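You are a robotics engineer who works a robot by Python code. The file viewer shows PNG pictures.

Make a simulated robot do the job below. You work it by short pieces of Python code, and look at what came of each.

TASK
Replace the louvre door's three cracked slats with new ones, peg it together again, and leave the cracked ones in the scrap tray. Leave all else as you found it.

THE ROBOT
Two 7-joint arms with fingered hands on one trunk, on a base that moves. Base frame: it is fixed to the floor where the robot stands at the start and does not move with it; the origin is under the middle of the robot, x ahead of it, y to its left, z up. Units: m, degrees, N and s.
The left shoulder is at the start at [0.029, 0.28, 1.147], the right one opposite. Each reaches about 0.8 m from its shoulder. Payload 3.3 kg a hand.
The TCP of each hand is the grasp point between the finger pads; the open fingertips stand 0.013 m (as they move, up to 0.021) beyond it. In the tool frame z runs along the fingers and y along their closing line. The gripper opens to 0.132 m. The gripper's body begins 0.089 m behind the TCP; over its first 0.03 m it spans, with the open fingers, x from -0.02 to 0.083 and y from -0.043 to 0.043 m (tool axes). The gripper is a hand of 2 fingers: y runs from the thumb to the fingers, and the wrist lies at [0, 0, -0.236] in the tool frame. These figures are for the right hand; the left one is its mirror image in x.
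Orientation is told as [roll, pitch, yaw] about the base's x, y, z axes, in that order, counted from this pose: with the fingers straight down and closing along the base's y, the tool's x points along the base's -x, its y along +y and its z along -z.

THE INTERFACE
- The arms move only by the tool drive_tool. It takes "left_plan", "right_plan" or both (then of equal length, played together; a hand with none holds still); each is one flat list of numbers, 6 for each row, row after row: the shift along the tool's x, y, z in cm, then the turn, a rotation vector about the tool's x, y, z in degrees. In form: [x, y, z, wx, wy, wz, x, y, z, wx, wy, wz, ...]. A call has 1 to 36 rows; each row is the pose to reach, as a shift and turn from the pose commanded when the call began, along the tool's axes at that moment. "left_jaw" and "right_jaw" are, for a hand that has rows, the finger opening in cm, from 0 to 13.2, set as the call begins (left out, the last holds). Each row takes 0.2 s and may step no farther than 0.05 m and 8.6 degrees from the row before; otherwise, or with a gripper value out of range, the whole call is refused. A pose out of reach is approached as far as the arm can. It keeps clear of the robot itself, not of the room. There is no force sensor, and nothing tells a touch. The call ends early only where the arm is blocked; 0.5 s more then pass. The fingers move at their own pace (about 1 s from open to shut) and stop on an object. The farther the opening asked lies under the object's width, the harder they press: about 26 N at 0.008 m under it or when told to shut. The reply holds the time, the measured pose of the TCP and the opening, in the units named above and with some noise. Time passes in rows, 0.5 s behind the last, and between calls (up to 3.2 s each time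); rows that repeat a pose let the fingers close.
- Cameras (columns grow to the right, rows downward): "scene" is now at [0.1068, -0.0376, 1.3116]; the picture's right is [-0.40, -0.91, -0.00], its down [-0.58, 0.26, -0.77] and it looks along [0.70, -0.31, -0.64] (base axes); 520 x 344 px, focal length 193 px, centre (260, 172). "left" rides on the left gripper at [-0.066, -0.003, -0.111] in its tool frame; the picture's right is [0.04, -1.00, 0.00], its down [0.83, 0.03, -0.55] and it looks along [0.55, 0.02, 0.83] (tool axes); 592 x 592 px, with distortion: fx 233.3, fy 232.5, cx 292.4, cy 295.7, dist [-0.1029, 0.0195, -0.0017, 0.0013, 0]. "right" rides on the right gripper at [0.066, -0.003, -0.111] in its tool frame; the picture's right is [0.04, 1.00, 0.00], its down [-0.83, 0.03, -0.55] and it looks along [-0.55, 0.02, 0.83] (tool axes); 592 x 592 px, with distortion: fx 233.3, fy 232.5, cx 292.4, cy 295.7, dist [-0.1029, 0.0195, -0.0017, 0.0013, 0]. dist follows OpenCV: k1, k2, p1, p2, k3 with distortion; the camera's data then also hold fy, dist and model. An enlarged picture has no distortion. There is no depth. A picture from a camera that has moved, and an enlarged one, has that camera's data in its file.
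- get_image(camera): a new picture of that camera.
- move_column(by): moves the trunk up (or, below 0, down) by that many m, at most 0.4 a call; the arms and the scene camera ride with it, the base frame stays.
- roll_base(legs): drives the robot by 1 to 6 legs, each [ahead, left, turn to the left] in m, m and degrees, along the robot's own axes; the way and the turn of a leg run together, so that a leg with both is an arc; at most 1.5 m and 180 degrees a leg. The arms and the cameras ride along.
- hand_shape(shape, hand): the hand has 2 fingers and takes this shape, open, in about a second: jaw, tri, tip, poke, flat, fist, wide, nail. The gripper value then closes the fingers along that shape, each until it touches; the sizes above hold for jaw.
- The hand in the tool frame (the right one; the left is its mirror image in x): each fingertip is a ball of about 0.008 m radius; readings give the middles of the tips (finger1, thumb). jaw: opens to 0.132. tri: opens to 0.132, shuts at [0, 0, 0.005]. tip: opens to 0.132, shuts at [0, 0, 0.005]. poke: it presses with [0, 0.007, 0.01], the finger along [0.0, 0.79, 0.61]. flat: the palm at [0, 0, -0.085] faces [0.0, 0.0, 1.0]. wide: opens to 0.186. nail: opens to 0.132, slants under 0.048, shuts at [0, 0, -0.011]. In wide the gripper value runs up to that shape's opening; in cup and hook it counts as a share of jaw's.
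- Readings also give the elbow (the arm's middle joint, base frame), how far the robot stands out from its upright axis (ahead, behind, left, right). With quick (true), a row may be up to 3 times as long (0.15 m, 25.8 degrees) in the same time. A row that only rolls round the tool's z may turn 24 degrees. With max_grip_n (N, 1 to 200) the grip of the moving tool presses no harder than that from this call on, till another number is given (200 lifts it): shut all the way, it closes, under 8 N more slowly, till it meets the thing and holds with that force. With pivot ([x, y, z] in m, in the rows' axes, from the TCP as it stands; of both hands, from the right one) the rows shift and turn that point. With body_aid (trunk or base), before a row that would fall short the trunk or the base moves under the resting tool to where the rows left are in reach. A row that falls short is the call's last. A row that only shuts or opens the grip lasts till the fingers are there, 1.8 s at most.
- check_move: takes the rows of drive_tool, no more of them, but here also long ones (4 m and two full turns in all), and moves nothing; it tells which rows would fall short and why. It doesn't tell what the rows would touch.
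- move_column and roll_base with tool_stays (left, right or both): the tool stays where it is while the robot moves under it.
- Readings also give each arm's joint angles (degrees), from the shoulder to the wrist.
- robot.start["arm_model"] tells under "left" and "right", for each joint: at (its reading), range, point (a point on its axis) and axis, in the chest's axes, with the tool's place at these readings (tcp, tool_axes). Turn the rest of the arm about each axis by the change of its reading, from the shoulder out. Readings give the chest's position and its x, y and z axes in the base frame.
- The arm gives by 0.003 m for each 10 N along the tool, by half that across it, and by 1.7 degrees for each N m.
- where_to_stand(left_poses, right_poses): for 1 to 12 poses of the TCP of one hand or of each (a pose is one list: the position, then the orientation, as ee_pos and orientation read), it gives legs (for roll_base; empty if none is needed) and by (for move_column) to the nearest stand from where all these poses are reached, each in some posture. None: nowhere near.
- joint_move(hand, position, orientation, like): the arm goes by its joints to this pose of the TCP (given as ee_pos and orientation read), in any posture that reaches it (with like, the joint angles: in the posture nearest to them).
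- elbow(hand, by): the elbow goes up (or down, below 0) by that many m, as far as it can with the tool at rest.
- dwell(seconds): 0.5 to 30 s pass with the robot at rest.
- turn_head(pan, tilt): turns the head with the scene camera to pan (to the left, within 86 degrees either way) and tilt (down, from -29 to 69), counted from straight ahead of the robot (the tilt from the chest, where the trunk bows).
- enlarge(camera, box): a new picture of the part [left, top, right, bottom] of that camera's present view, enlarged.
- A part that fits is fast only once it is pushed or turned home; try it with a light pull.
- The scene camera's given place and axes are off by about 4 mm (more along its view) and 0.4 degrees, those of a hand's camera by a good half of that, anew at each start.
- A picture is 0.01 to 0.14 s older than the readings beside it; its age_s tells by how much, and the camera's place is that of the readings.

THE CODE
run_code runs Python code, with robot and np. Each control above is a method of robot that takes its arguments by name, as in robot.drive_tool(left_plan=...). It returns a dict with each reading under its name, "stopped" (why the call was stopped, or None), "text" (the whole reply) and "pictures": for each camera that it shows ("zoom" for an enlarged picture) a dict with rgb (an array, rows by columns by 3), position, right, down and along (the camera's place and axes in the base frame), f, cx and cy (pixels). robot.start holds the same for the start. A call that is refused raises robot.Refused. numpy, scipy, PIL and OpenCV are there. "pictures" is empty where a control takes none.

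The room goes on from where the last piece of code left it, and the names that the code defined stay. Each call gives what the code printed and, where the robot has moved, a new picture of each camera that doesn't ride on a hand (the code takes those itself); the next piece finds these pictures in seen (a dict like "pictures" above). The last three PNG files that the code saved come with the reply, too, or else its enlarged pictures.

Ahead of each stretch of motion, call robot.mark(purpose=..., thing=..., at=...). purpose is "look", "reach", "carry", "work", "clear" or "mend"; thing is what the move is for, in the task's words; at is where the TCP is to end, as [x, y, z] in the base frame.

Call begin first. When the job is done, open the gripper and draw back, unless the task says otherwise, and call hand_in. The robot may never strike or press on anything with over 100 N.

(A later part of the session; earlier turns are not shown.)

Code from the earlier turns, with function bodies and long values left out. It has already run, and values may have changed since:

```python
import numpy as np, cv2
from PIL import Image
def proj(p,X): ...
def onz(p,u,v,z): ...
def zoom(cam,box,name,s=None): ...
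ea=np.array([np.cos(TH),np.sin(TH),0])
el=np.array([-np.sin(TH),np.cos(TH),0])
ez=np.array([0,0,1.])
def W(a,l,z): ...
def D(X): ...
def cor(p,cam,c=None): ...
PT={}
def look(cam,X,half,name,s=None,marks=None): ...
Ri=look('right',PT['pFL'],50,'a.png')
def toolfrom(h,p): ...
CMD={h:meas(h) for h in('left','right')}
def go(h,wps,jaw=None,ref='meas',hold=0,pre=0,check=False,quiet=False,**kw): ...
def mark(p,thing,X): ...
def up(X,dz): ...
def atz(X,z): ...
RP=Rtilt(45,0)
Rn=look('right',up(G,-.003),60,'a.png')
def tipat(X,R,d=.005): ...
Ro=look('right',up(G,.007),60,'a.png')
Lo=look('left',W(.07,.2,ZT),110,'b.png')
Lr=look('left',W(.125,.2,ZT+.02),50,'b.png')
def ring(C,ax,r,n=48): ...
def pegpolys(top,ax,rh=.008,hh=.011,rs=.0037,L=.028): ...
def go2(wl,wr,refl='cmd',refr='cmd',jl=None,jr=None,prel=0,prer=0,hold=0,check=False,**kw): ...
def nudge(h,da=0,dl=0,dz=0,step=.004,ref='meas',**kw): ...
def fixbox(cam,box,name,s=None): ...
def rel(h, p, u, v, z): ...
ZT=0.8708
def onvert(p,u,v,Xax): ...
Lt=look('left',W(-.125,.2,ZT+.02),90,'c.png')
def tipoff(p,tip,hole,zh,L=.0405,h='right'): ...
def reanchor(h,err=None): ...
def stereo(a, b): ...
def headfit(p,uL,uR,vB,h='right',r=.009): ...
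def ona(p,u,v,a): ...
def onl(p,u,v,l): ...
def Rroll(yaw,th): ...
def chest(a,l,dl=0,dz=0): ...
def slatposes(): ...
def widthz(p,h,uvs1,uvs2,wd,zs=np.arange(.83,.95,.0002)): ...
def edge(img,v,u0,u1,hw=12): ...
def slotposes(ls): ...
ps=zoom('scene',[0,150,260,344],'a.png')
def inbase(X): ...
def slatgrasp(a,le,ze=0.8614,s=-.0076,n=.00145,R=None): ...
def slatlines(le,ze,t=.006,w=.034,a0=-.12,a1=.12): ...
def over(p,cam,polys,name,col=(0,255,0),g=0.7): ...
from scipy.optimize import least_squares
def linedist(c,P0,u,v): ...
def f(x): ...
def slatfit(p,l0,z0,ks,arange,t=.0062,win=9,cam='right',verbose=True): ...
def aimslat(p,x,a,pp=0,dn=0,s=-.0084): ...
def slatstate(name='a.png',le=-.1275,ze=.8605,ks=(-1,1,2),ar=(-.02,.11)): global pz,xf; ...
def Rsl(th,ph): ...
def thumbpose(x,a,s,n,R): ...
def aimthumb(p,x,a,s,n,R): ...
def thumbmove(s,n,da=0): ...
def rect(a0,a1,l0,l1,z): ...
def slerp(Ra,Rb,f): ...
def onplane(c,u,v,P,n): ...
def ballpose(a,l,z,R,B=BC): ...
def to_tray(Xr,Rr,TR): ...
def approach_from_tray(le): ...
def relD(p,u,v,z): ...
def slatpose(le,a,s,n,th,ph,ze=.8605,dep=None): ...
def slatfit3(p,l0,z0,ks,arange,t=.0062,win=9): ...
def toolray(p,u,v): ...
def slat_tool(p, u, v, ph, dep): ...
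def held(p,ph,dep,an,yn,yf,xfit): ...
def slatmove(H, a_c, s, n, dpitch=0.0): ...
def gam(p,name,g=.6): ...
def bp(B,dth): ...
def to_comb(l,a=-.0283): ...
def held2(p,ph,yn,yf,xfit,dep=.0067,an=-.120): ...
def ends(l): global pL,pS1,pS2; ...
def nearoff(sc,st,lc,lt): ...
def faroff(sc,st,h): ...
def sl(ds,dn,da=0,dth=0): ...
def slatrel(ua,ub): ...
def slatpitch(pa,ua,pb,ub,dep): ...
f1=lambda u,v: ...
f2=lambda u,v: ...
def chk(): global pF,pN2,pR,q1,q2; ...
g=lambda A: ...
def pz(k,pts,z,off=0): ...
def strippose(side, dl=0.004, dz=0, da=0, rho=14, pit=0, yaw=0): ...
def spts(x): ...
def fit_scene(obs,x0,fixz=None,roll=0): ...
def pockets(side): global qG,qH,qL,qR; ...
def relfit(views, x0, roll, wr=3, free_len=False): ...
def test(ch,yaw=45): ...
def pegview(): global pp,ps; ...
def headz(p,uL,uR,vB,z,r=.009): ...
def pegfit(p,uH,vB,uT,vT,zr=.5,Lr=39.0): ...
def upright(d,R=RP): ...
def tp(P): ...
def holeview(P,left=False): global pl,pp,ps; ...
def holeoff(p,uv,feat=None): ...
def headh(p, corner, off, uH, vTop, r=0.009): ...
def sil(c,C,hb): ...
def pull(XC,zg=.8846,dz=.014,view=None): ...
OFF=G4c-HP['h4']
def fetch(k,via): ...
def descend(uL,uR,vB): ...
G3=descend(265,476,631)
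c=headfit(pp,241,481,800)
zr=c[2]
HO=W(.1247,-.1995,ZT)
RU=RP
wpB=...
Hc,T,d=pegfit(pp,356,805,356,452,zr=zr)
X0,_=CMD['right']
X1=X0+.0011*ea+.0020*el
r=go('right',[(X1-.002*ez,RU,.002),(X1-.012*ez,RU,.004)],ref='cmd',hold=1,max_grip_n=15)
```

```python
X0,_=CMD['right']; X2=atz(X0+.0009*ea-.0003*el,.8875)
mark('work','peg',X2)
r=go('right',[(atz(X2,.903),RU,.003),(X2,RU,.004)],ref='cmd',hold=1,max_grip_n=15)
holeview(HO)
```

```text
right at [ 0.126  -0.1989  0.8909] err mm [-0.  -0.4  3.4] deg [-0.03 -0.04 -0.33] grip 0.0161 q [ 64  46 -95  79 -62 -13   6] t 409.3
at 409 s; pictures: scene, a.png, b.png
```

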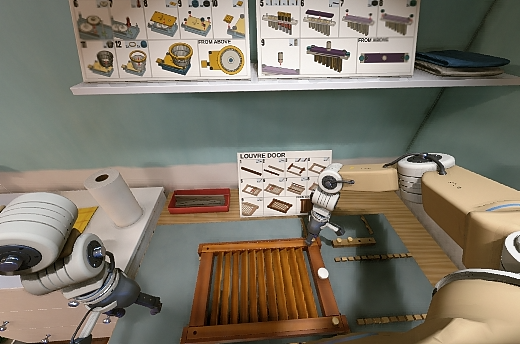

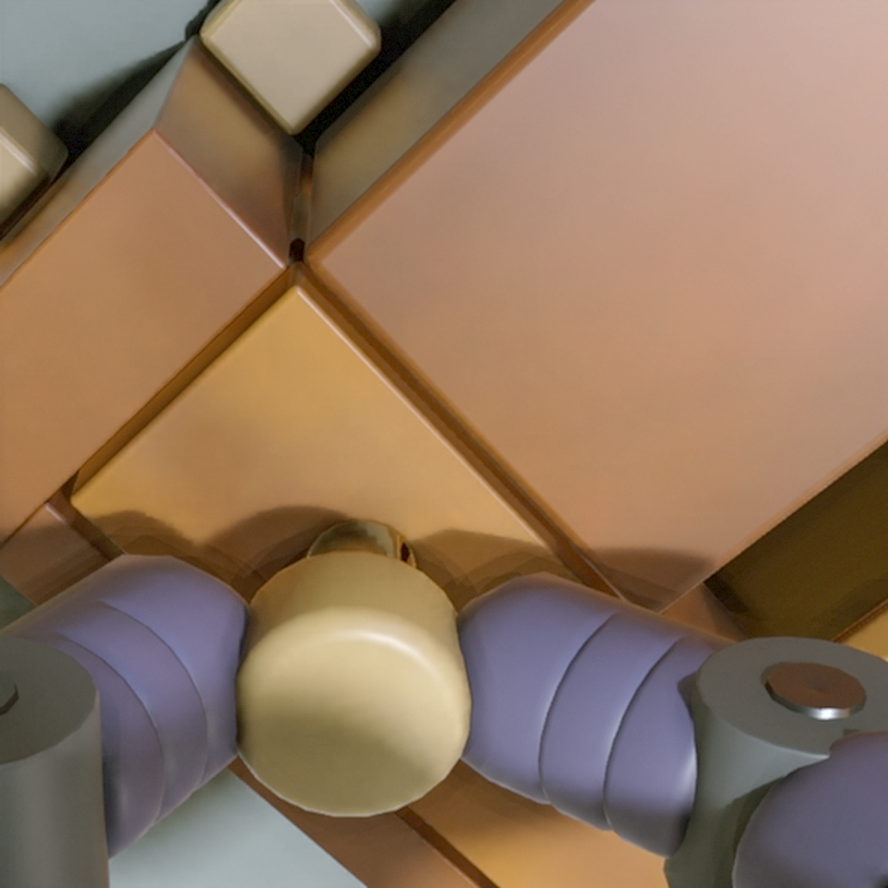

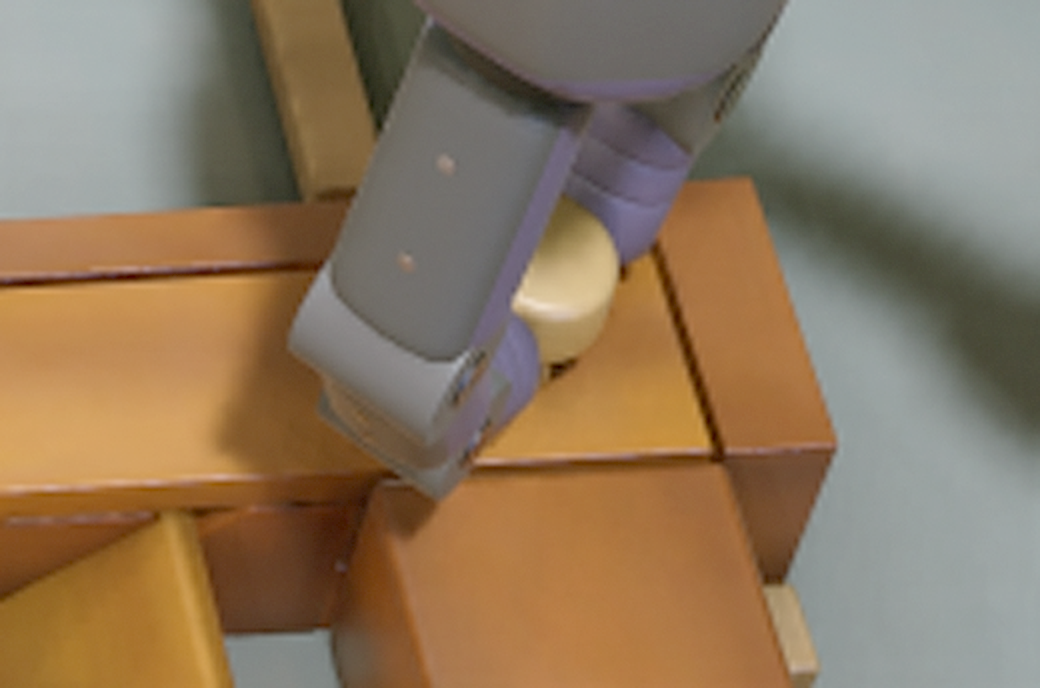

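```python
def press(X2,hx=-1.0,hy=0):
    XP=X2+RP@np.array([hx,hy+9.0,0])*1e-3
    mark('work','peg',atz(XP,.8956))
    r=go('right',[(atz(X2,.8905),RU,.004),(atz(X2,.8915),RU,.0006),(atz(X2,.912),RP,.012)],ref='cmd',jaw=2.6,max_grip_n=200,quiet=True)
    q=zoom('right',[242,190,362,310],'c.png'); gam(q,'c.png')
    r=go('right',[(atz(XP,.9115),RP,.004)],ref='cmd',jaw=0,max_grip_n=200,quiet=True)
    r=go('right',[(atz(XP,.8865),RP,.003)],ref='cmd',hold=2); print(r['stopped'])
    return XP
XP=press(X2)
holeview(HO)
```

```text
right at [ 0.1222 -0.1949  0.8938] err mm [ 1.8 -3.5  7.3] deg [-0.41 -0.04 -0.42] grip 0.0 q [ 64  46 -94  80 -64 -14   8] t 414.2
None
at 414 s; pictures: scene, c.png, a.png, b.png
```

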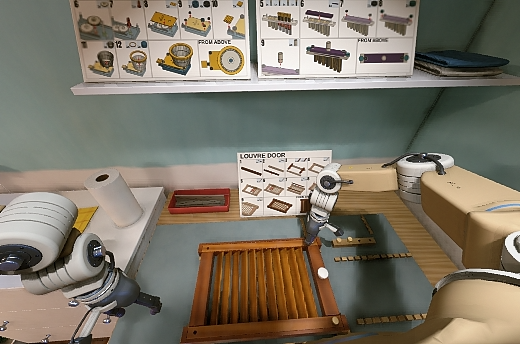

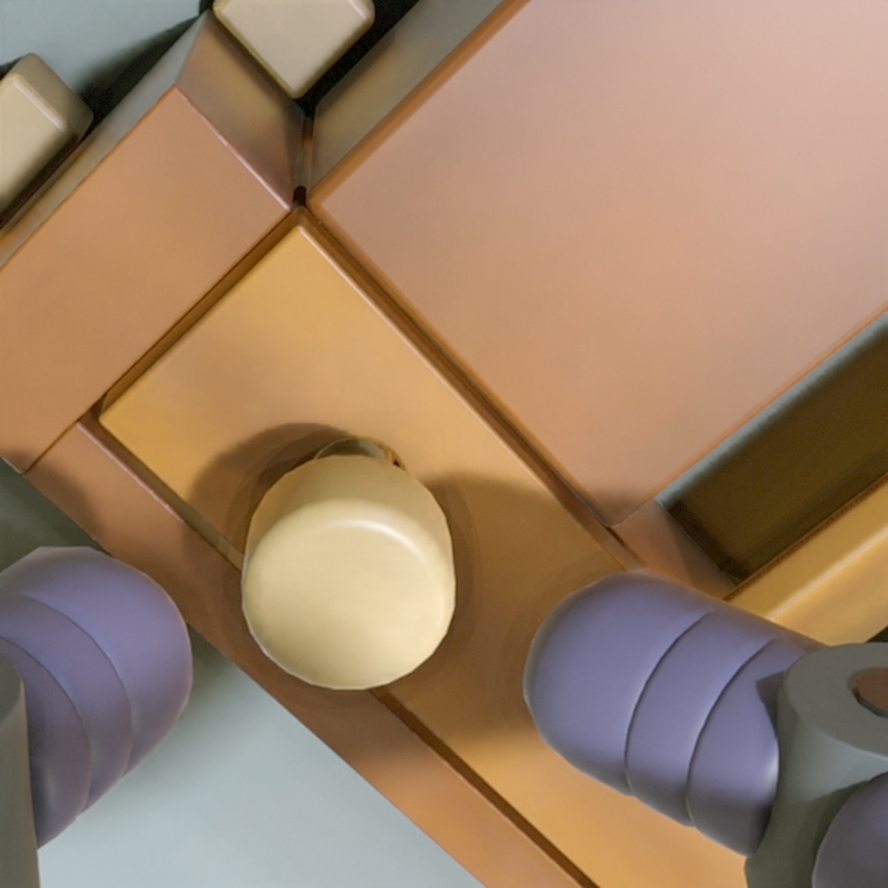

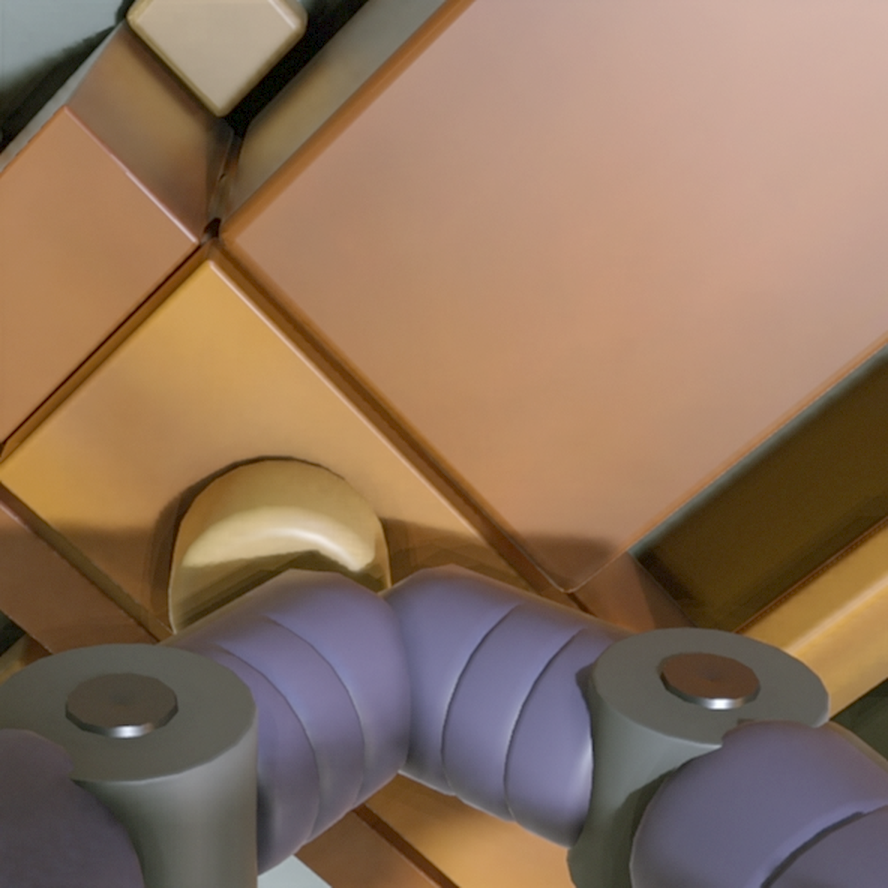

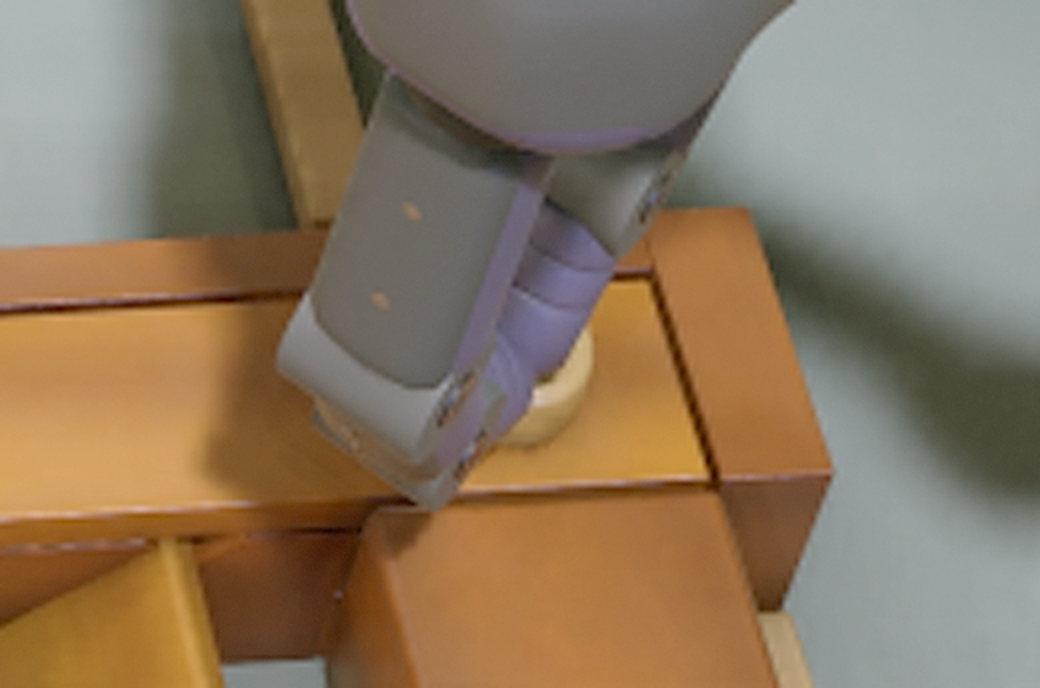

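```python
def recentre(XP,X2):
    XC=X2+RP@np.array([-.0003,0,0]); mark('reach','peg',atz(XC,.8855))
    r=go('right',[(atz(XP,.901),RP,.008)],ref='cmd',quiet=True)
    r=go('right',[(atz(XC,.902),RP,.006)],ref='cmd',jaw=2.8,max_grip_n=200)
    return XC
XC=recentre(XP,X2)
holeview(HO)
```

```text
right at [ 0.1255 -0.198   0.901 ] err mm [-0.7  0.2 -1. ] deg [ 0.    0.01 -0.36] grip 0.0277 q [ 64  47 -93  81 -65 -14   7] t 416.2
at 416 s; pictures: scene, a.png, b.png
```

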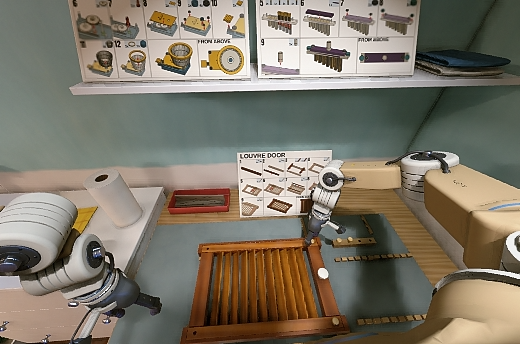

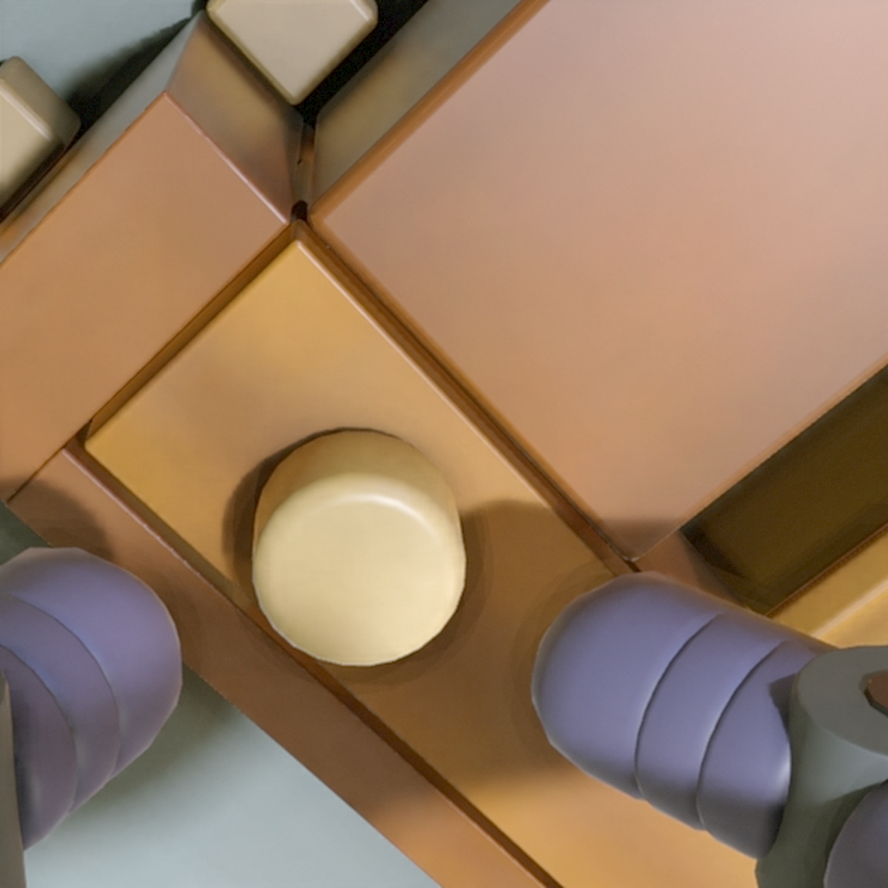

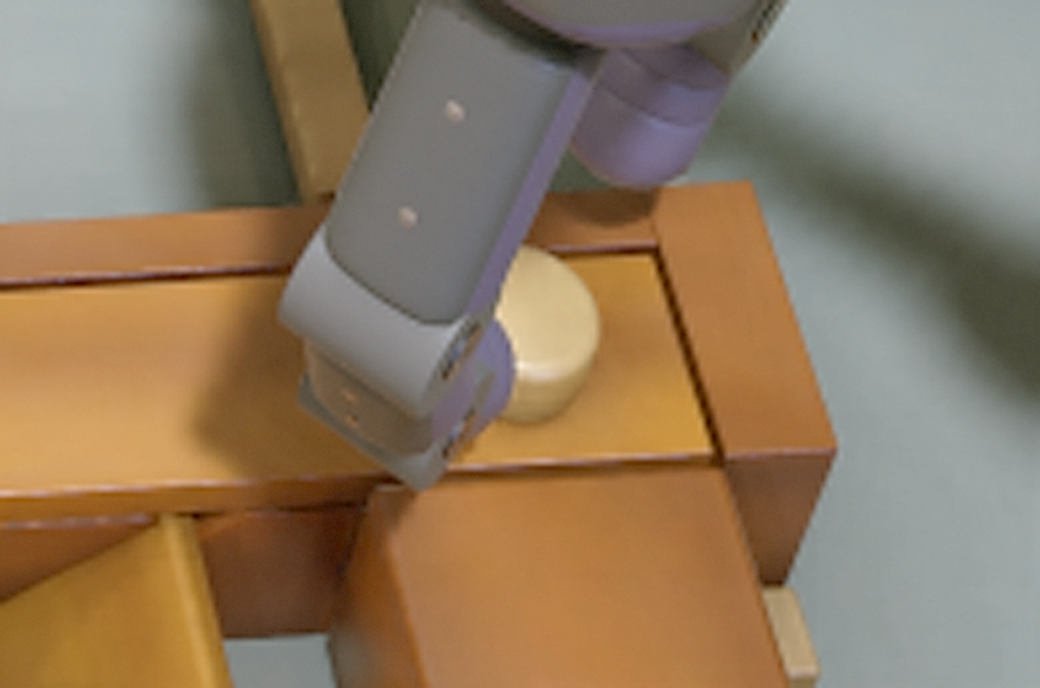

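```python
c1=headfit(pp,252,466,666); X,R=toolfrom('right',pp); print('head in tool',c1.round(2),'ring',D(X+R@c1*1e-3))
cs=cor(ps,'scene'); sh=proj(cs,W(.1478,-.2359,ZT))[0]-np.array([752,183]); sh2=proj(cs,W(.1124,-.2356,ZT))[0]-np.array([837,449]); print(sh,sh2)
for hb in (0,.001,.002):
    s_=sil(cs,W(.1254,-.1998,ZT),hb)-(sh+sh2)/2; print(hb,s_[:,0].max().round(1),s_[:,1].min().round(1),s_[:,1].max().round(1))
q0=pull(XC,zg=.8852)
holeview(HO)
```

```text
head in tool [ 0.5   0.   19.52] ring [ 0.1252 -0.1984  0.8815]
[-0.4279 -1.8451] [-0.6857 -2.6925]
0 604.2 256.0 430.5
0.001 605.7 251.5 426.2
0.002 607.2 247.1 421.8
right at [ 0.1239 -0.2     0.8837] err mm [-2.3 -1.7 -1.5] deg [-0.18  0.02 -0.33] grip 0.0162 q [ 64  46 -97  79 -61 -12   7] t 418.4
right at [ 0.1249 -0.1994  0.8914] err mm [-1.3 -1.1  1.2] deg [ 0.01  0.08 -0.48] grip 0.014 q [ 65  47 -97  80 -62 -13   8] t 419.4
at 419 s; pictures: scene, c.png, a.png, b.png
```

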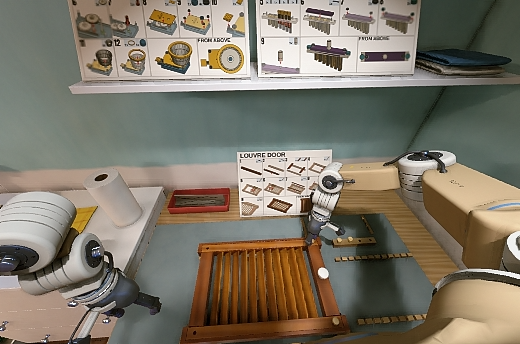

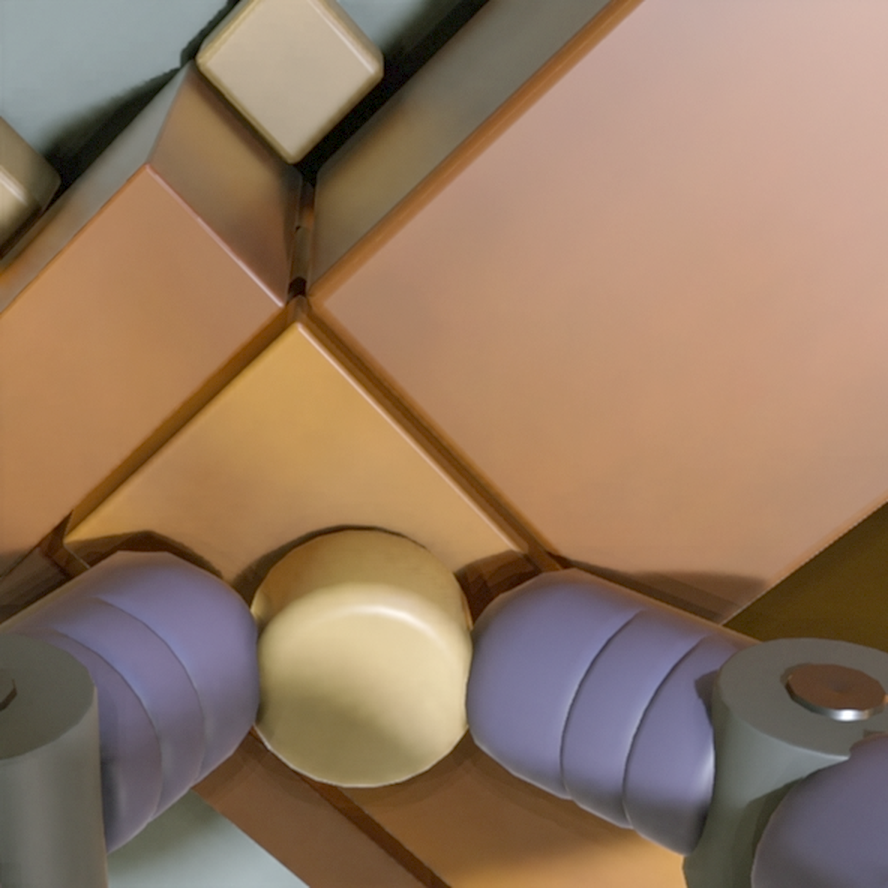

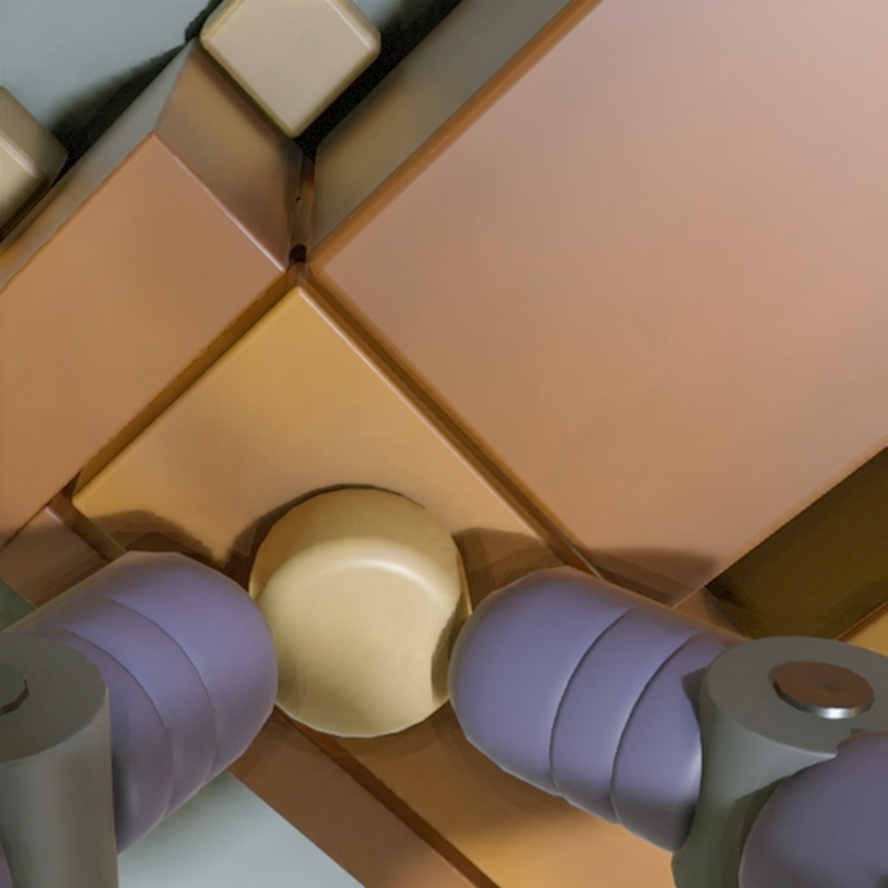

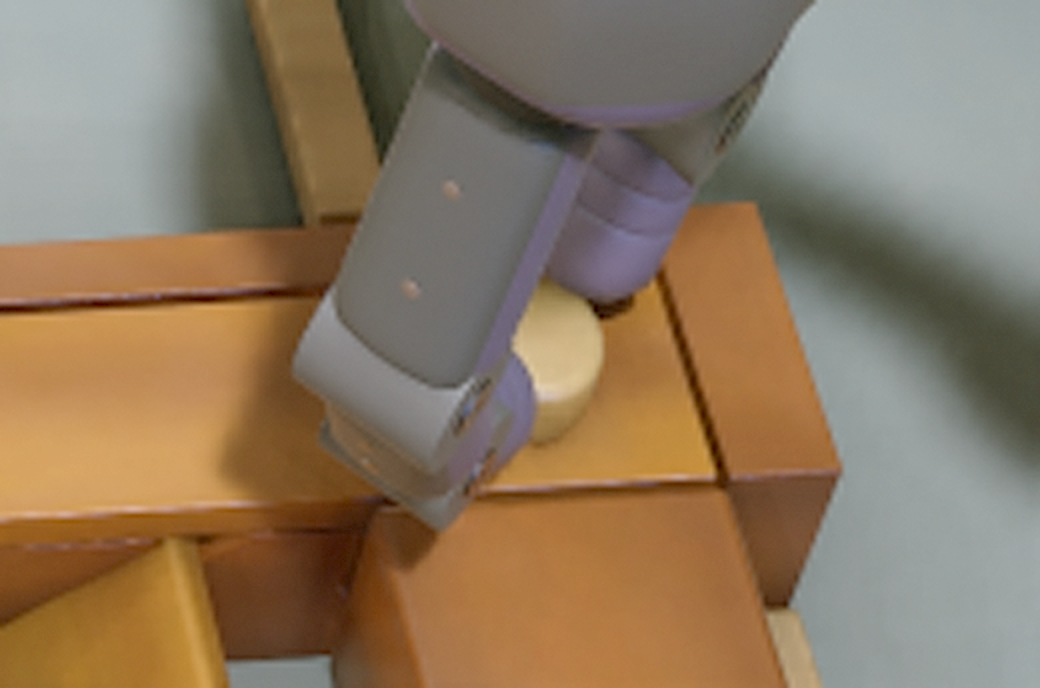

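```python
X0,_=CMD['right']
OFF=OFF+RP@np.array([.0012,0,0])
G1=fetch('h1',[(atz(X0,.905),RP,.012),(W(.127,-.235,.918),RP,.025)])
pk=look('right',W(.1254,-.1998,.874),20,'c.png'); gam(pk,'c.png')
```

```text
right at [ 0.1279 -0.3086  0.8948] err mm [-0.8 -0.6 -1.2] deg [ 0.03  0.16 -0.38] grip 0.033 q [ 63  61 -97  80 -58  -7  -7] t 422.7
None []
at 423 s; pictures: scene, a.png, b.png, c.png
```

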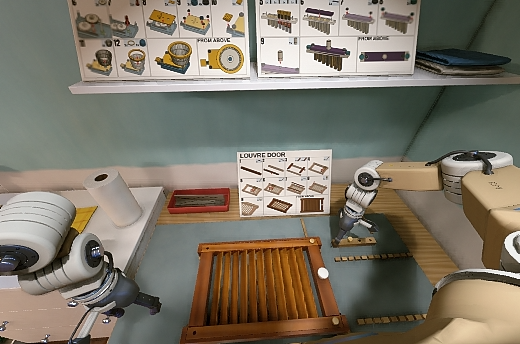

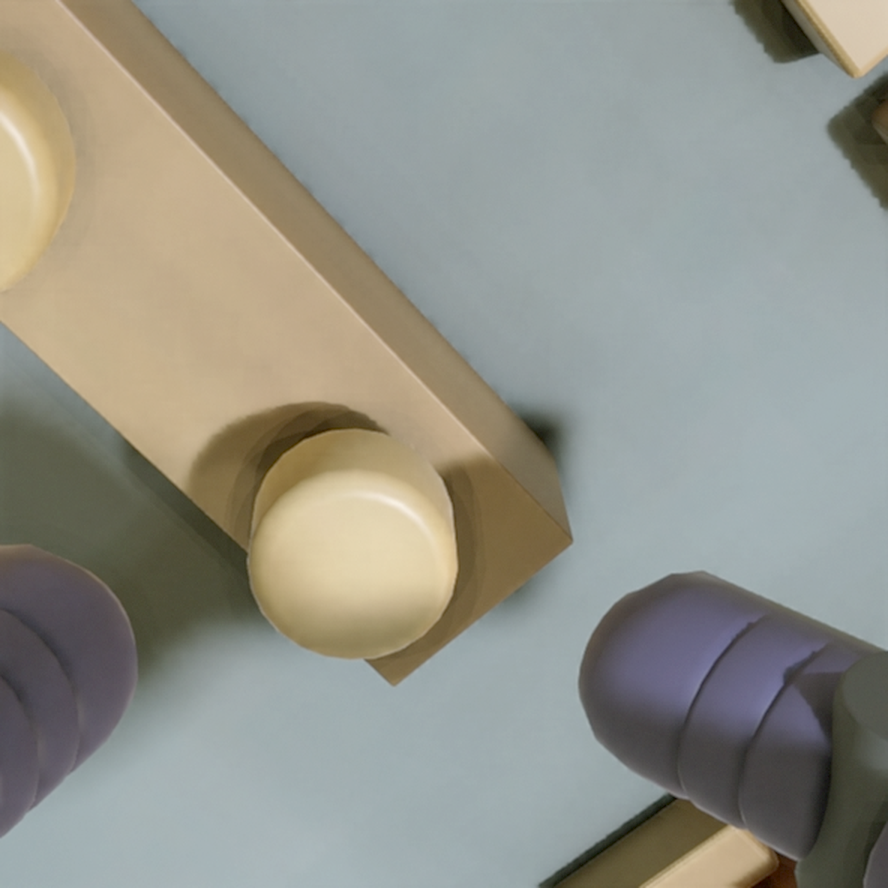

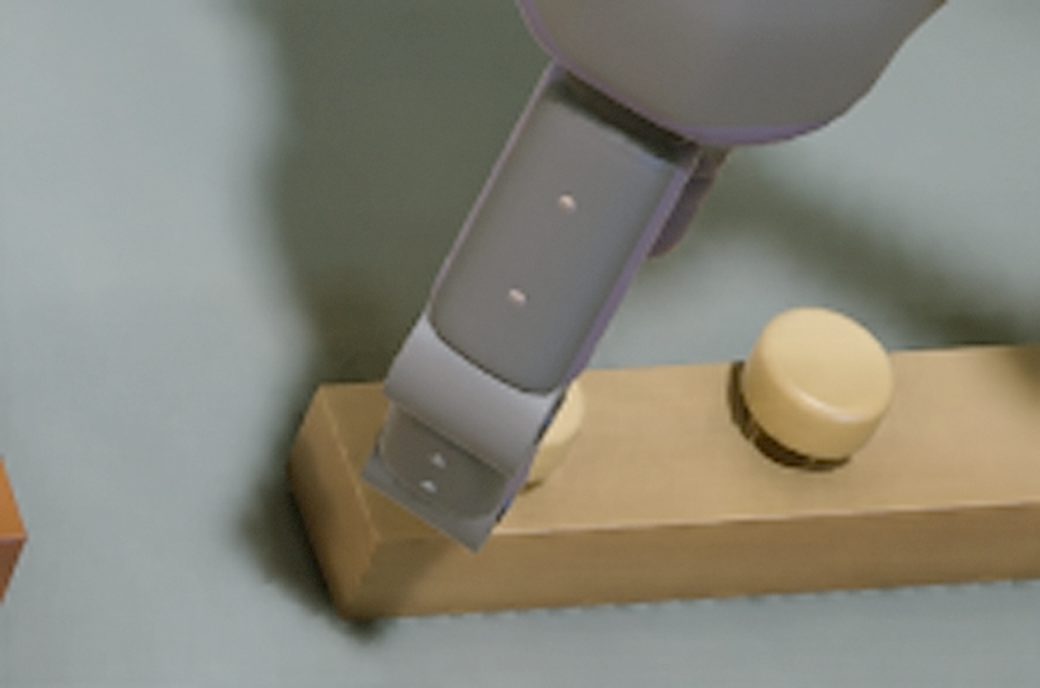

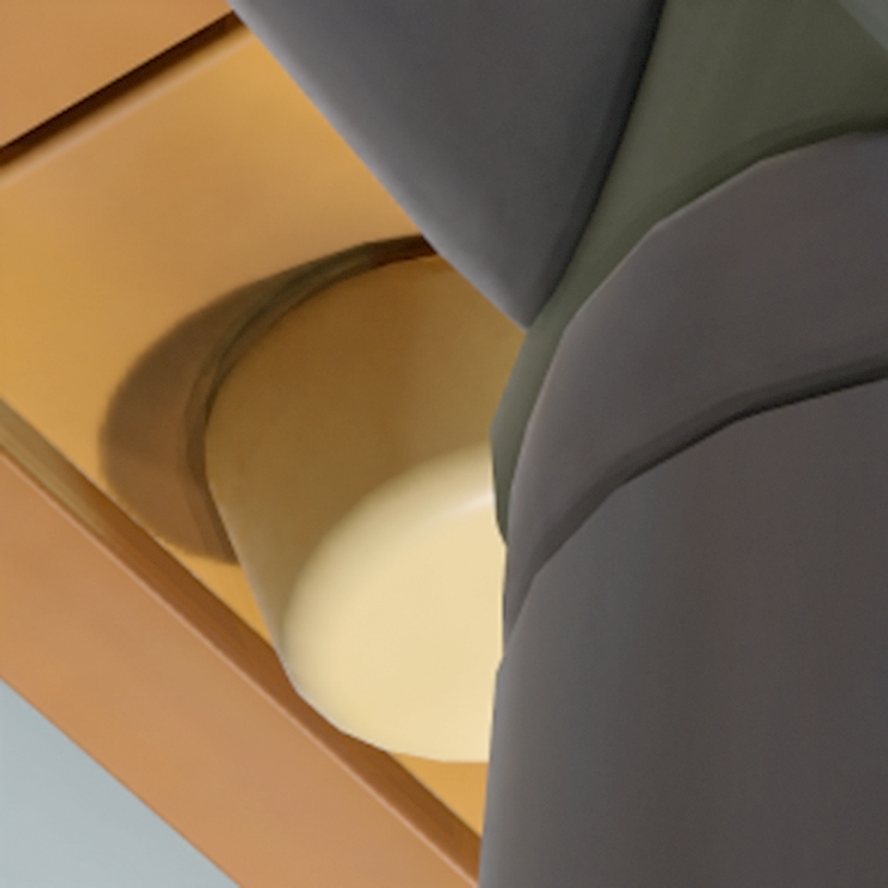

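```python
pk=look('right',W(.128,-.21,.874),32,'a.png'); gam(pk,'a.png')
s1=look('scene',W(.1254,-.205,.874),10,'b.png'); s2=look('scene',W(-.1235,-.205,.874),10,'b.png')
Image.fromarray(g(np.vstack([s1['rgb'],s2['rgb']]))).save('b.png')
pk2=look('right',W(-.1235,-.2,.874),16,'c.png'); gam(pk2,'c.png')
```

```text
at 423 s; pictures: a.png, b.png, c.png
```

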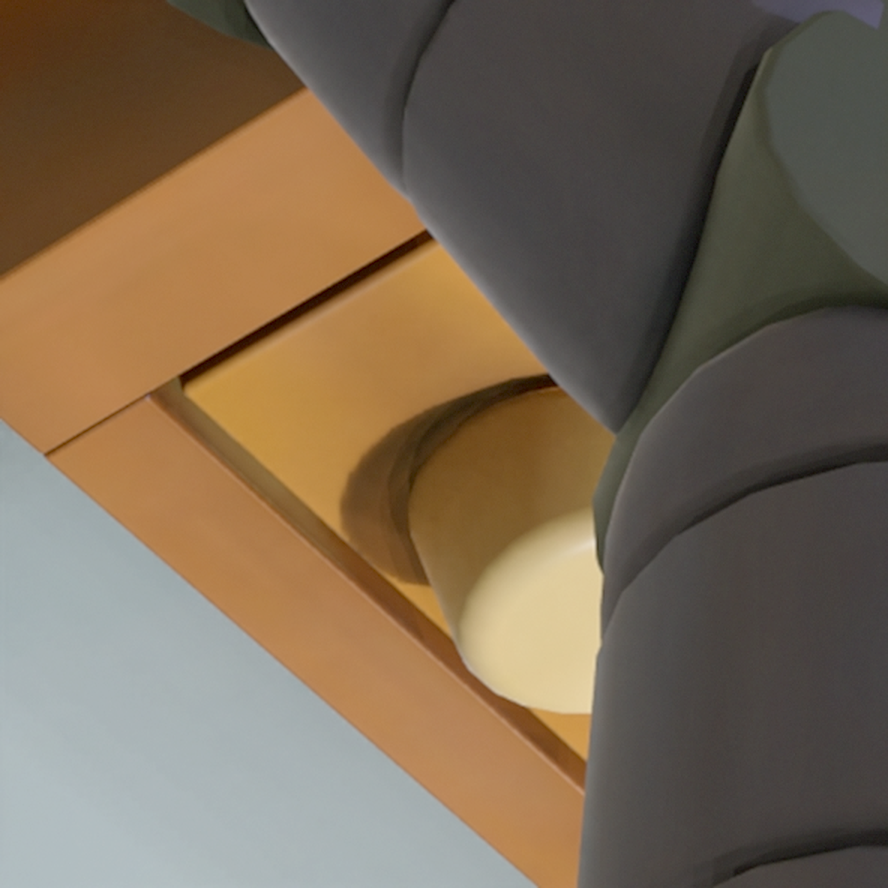

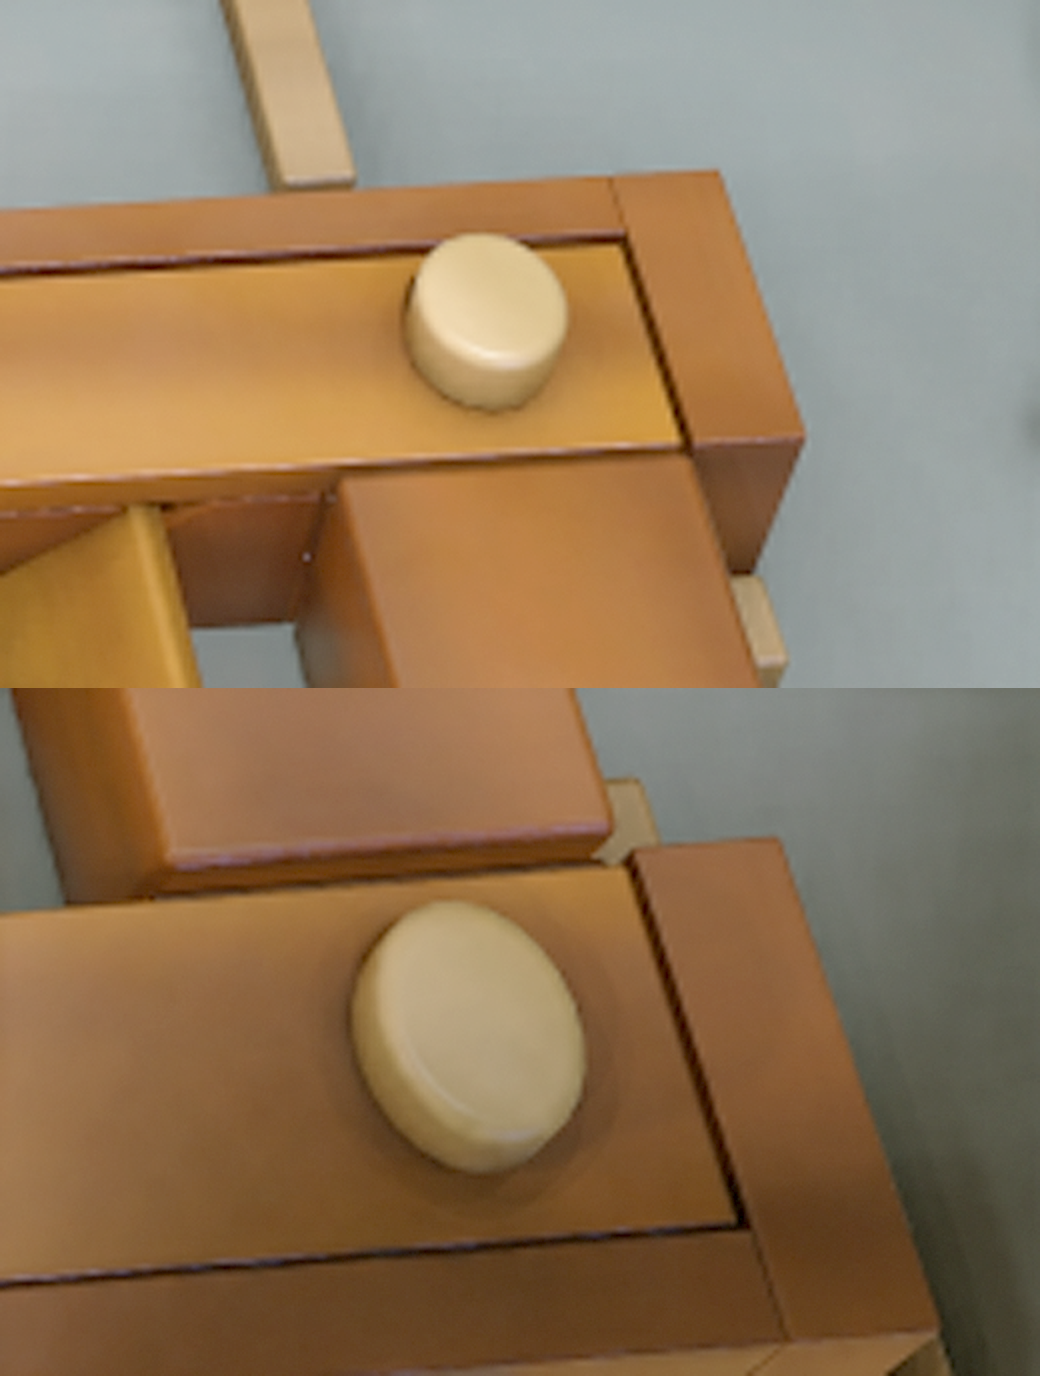

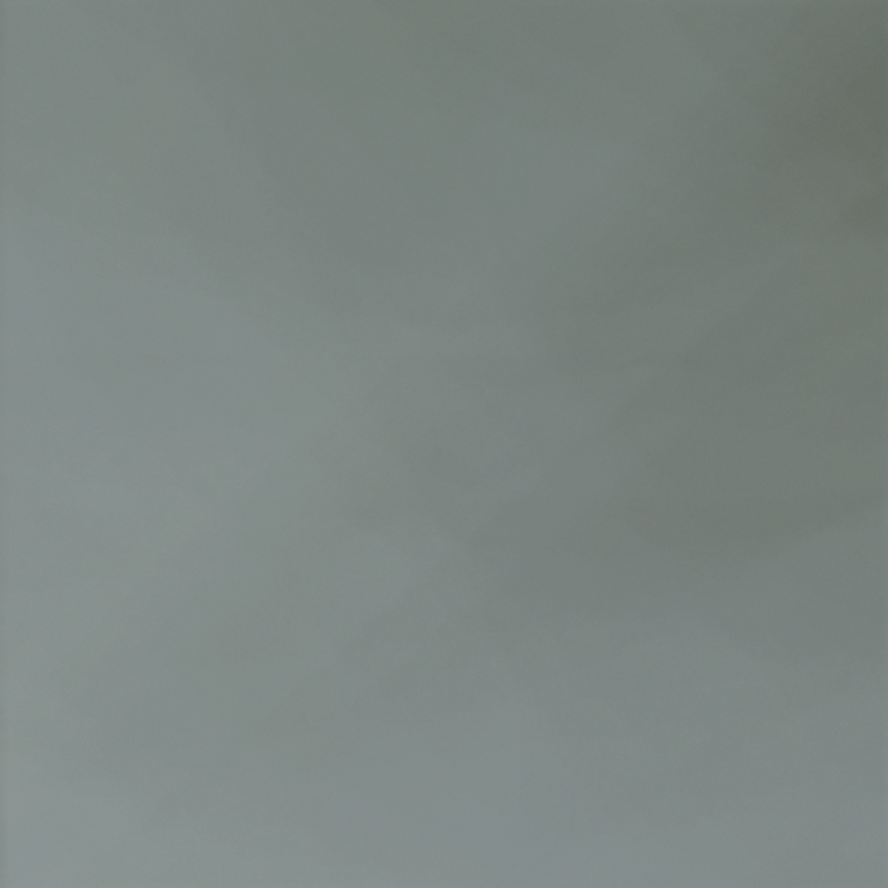

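```python
def pegheight(views,C0):
    # views: (pic,cam,[(X,uv),..],dict(l=,r=,t=,b=))
    V=[]
    for p,cam,refs,e in views:
        c=cor(p,cam); sh=np.mean([proj(c,X)[0]-np.array(uv) for X,uv in refs],0); V.append((c,sh,e))
    def f(x):
        o=[]
        for c,sh,e in V:
            s_=sil(c,C0+(x[0]*ea+x[1]*el)*1e-3,x[2]*1e-3)-sh; m=dict(l=s_[:,0].min(),r=s_[:,0].max(),t=s_[:,1].min(),b=s_[:,1].max())
            o+=[m[k]-v for k,v in e.items()]
        return o
    s=least_squares(f,[0,0,0.],diff_step=None,x_scale=1); print('da,dl,gap mm',s.x.round(2),'res',np.round(s.fun,1))
cs=cor(s1,'scene'); A_,B_=onz(cs,626,232,ZT),onz(cs,611,177,ZT); print(D(A_),D(B_))
pegheight([(s1,'scene',[(A_,(626,232)),(B_,(611,177))],dict(l=408,r=569,t=233,b=408)),(pk,'right',[(A_,(150,395)),(B_,(46,455))],dict(l=409,t=387,b=714))],W(.1254,-.1998,ZT))
```

```text
[ 0.1401 -0.2218  0.8708] [ 0.1476 -0.2221  0.8708]
da,dl,gap mm [0.37 0.14 1.22] res [-1.3  2.3  0.6  0.4 -0.1  5.  -4.3]
at 423 s; pictures: none, as the robot has not moved
```

```python
import os,glob
print(sorted((round(os.path.getmtime(f)-os.path.getmtime('a.png')),f) for f in glob.glob('*.png')))
found=[]
def scan(n,v,depth=0):
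    if isinstance(v,dict):
        if 'rgb' in v and 'position' in v:
            for k in ('pFL','pFR','pNL','pNR'):
                try:
                    uv=proj(v,PT[k])[0]; Hh,Ww=v['rgb'].shape[:2]; dist=np.linalg.norm(np.array(v['position'])-PT[k])
                    if 0<uv[0]<Ww and 0<uv[1]<Hh and v['f']/dist>2500: found.append((n,k,uv.round(),round(v['f']/dist/1e3,1),D(np.array(v['position'])).round(3)))
                except Exception as e: pass
        elif depth<2:
            for k,w in v.items(): scan(f'{n}[{k!r}]',w,depth+1)
    elif isinstance(v,(list,tuple)) and depth<2 and len(v)<40:
        for i,w in enumerate(v): scan(f'{n}[{i}]',w,depth+1)
for n,v in list(globals().items()):
    if not n.startswith('_'): scan(n,v)
for f in found: print(f)
```

```text
[(-2455, 'y.png'), (-2335, 'x.png'), (0, 'a.png'), (6, 'b.png'), (10, 'c.png')]
('Sa', 'pNR', array([819., 421.]), np.float64(2.9), array([-0.571,  0.28 ,  1.312]))
('Sb', 'pFL', array([199.,  38.]), np.float64(2.6), array([-0.571,  0.28 ,  1.312]))
('Sb', 'pNL', array([438., 463.]), np.float64(3.4), array([-0.571,  0.28 ,  1.312]))
('Sc', 'pNR', array([299., 495.]), np.float64(2.6), array([-0.571,  0.28 ,  1.312]))
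("Q['FL']", 'pFL', array([446., 349.]), np.float64(7.4), array([-0.249,  0.022,  1.509]))
("Q['FR']", 'pFR', array([559., 387.]), np.float64(7.2), array([-0.249,  0.022,  1.509]))
("Q['NL']", 'pNL', array([399., 451.]), np.float64(8.3), array([-0.249,  0.022,  1.509]))
("Q['NR']", 'pNR', array([597., 477.]), np.float64(8.2), array([-0.249,  0.022,  1.509]))
('Ri', 'pFL', array([434., 513.]), np.float64(7.6), array([0.071, 0.148, 1.133]))
('Rk', 'pNL', array([477., 124.]), np.float64(4.5), array([0.071, 0.148, 1.133]))
('Sl', 'pFL', array([521., 444.]), np.float64(3.1), array([-0.253,  0.167,  1.51 ]))
('Ll', 'pFL', array([407., 312.]), np.float64(3.6), array([-0.151,  0.59 ,  1.21 ]))
('Rm_', 'pFL', array([423., 176.]), np.float64(3.9), array([0.082, 0.153, 1.023]))
('Sm', 'pFL', array([526., 514.]), np.float64(3.1), array([-0.253,  0.167,  1.51 ]))
('views[0][0]', 'pFL', array([544., 385.]), np.float64(7.3), array([-0.249,  0.024,  1.511]))
('views[1][0]', 'pFL', array([208., 560.]), np.float64(11.9), array([-0.18 ,  0.296,  1.115]))
('views[2][0]', 'pFL', array([422., 499.]), np.float64(14.6), array([ 0.099, -0.057,  0.988]))
('views[3][0]', 'pFR', array([477., 397.]), np.float64(7.2), array([-0.249,  0.024,  1.511]))
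('Rn', 'pFL', array([457., 451.]), np.float64(12.7), array([0.08 , 0.151, 0.996]))
('Sn', 'pFL', array([514., 385.]), np.float64(3.1), array([-0.253,  0.167,  1.51 ]))
('Ln', 'pFL', array([418., 420.]), np.float64(4.1), array([-0.151,  0.59 ,  1.21 ]))
('Ro', 'pFL', array([453., 396.]), np.float64(11.3), array([0.079, 0.148, 1.014]))
('Lo', 'pFL', array([617., 550.]), np.float64(4.5), array([-0.036,  0.303,  0.926]))
('Lp', 'pFL', array([608., 571.]), np.float64(4.4), array([-0.038,  0.299,  0.943]))
('Lq', 'pFL', array([617., 553.]), np.float64(4.5), array([-0.036,  0.303,  0.926]))
('Rq', 'pFL', array([457., 307.]), np.float64(9.6), array([0.079, 0.148, 1.044]))
('Lr', 'pFL', array([408., 354.]), np.float64(9.9), array([-0.036,  0.303,  0.926]))
('Sq', 'pFL', array([518., 444.]), np.float64(3.1), array([-0.254,  0.166,  1.51 ]))
('Sr', 'pFR', array([213., 373.]), np.float64(2.8), array([-0.253,  0.162,  1.51 ]))
('Lt', 'pNL', array([477., 383.]), np.float64(6.1), array([-0.036,  0.325,  0.927]))
('pa', 'pNR', array([226., 306.]), np.float64(3.5), array([-0.4  , -0.126,  1.168]))
('Lx', 'pFL', array([440., 802.]), np.float64(2.6), array([-0.067,  0.204,  1.026]))
('Ly', 'pFL', array([464., 831.]), np.float64(6.8), array([-0.063,  0.203,  1.005]))
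('Lz2', 'pFL', array([437., 462.]), np.float64(7.1), array([-0.067,  0.204,  0.986]))
('Sy2', 'pFL', array([482., 396.]), np.float64(5.5), array([-0.236,  0.022,  1.508]))
('Rf', 'pNL', array([314., 276.]), np.float64(3.8), array([-0.12 , -0.067,  1.041]))
('pk', 'pFR', array([596., 588.]), np.float64(14.8), array([ 0.083, -0.357,  1.006]))
('qL', 'pFL', array([546., 387.]), np.float64(7.3), array([-0.249,  0.024,  1.511]))
('qR', 'pFR', array([478., 399.]), np.float64(7.2), array([-0.249,  0.024,  1.511]))
('qH', 'pFL', array([225., 558.]), np.float64(11.9), array([-0.18 ,  0.296,  1.115]))
('qG', 'pFL', array([424., 493.]), np.float64(14.5), array([ 0.1  , -0.058,  0.989]))
('cL', 'pNL', array([599., 301.]), np.float64(8.1), array([-0.259,  0.026,  1.516]))
('cR', 'pFR', array([458., 297.]), np.float64(7.1), array([-0.259,  0.026,  1.516]))
('pq', 'pNR', array([275., 504.]), np.float64(10.9), array([-0.173, -0.24 ,  1.023]))
('pc', 'pNR', array([342., 558.]), np.float64(11.7), array([-0.168, -0.244,  1.011]))
('cs', 'pFR', array([496., 303.]), np.float64(7.6), array([-0.259,  0.024,  1.56 ]))
('q0', 'pFR', array([360., 704.]), np.float64(12.7), array([ 0.079, -0.248,  0.995]))
('s1', 'pFR', array([518., 416.]), np.float64(7.7), array([-0.249,  0.021,  1.556]))
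('s2', 'pNR', array([518., 537.]), np.float64(8.6), array([-0.249,  0.021,  1.556]))
at 423 s; pictures: none, as the robot has not moved
```

```python
def crop(p,k,half=200):
    u,v=proj(p,PT[k])[0].astype(int); A=np.pad(p['rgb'],((half,half),(half,half),(0,0)))[v:v+2*half,u:u+2*half]; return np.array(Image.fromarray(g(A)).resize((600,600),Image.BICUBIC))
Image.fromarray(np.hstack([crop(Ri,'pFL',150),crop(Rn,'pFL',220),crop(Ro,'pFL',200)])).save('a.png')
Image.fromarray(np.hstack([crop(Lo,'pFL',100),crop(Lr,'pFL',200),crop(Lt,'pNL',130)])).save('b.png')
```

```text
at 423 s; pictures: a.png, b.png
```

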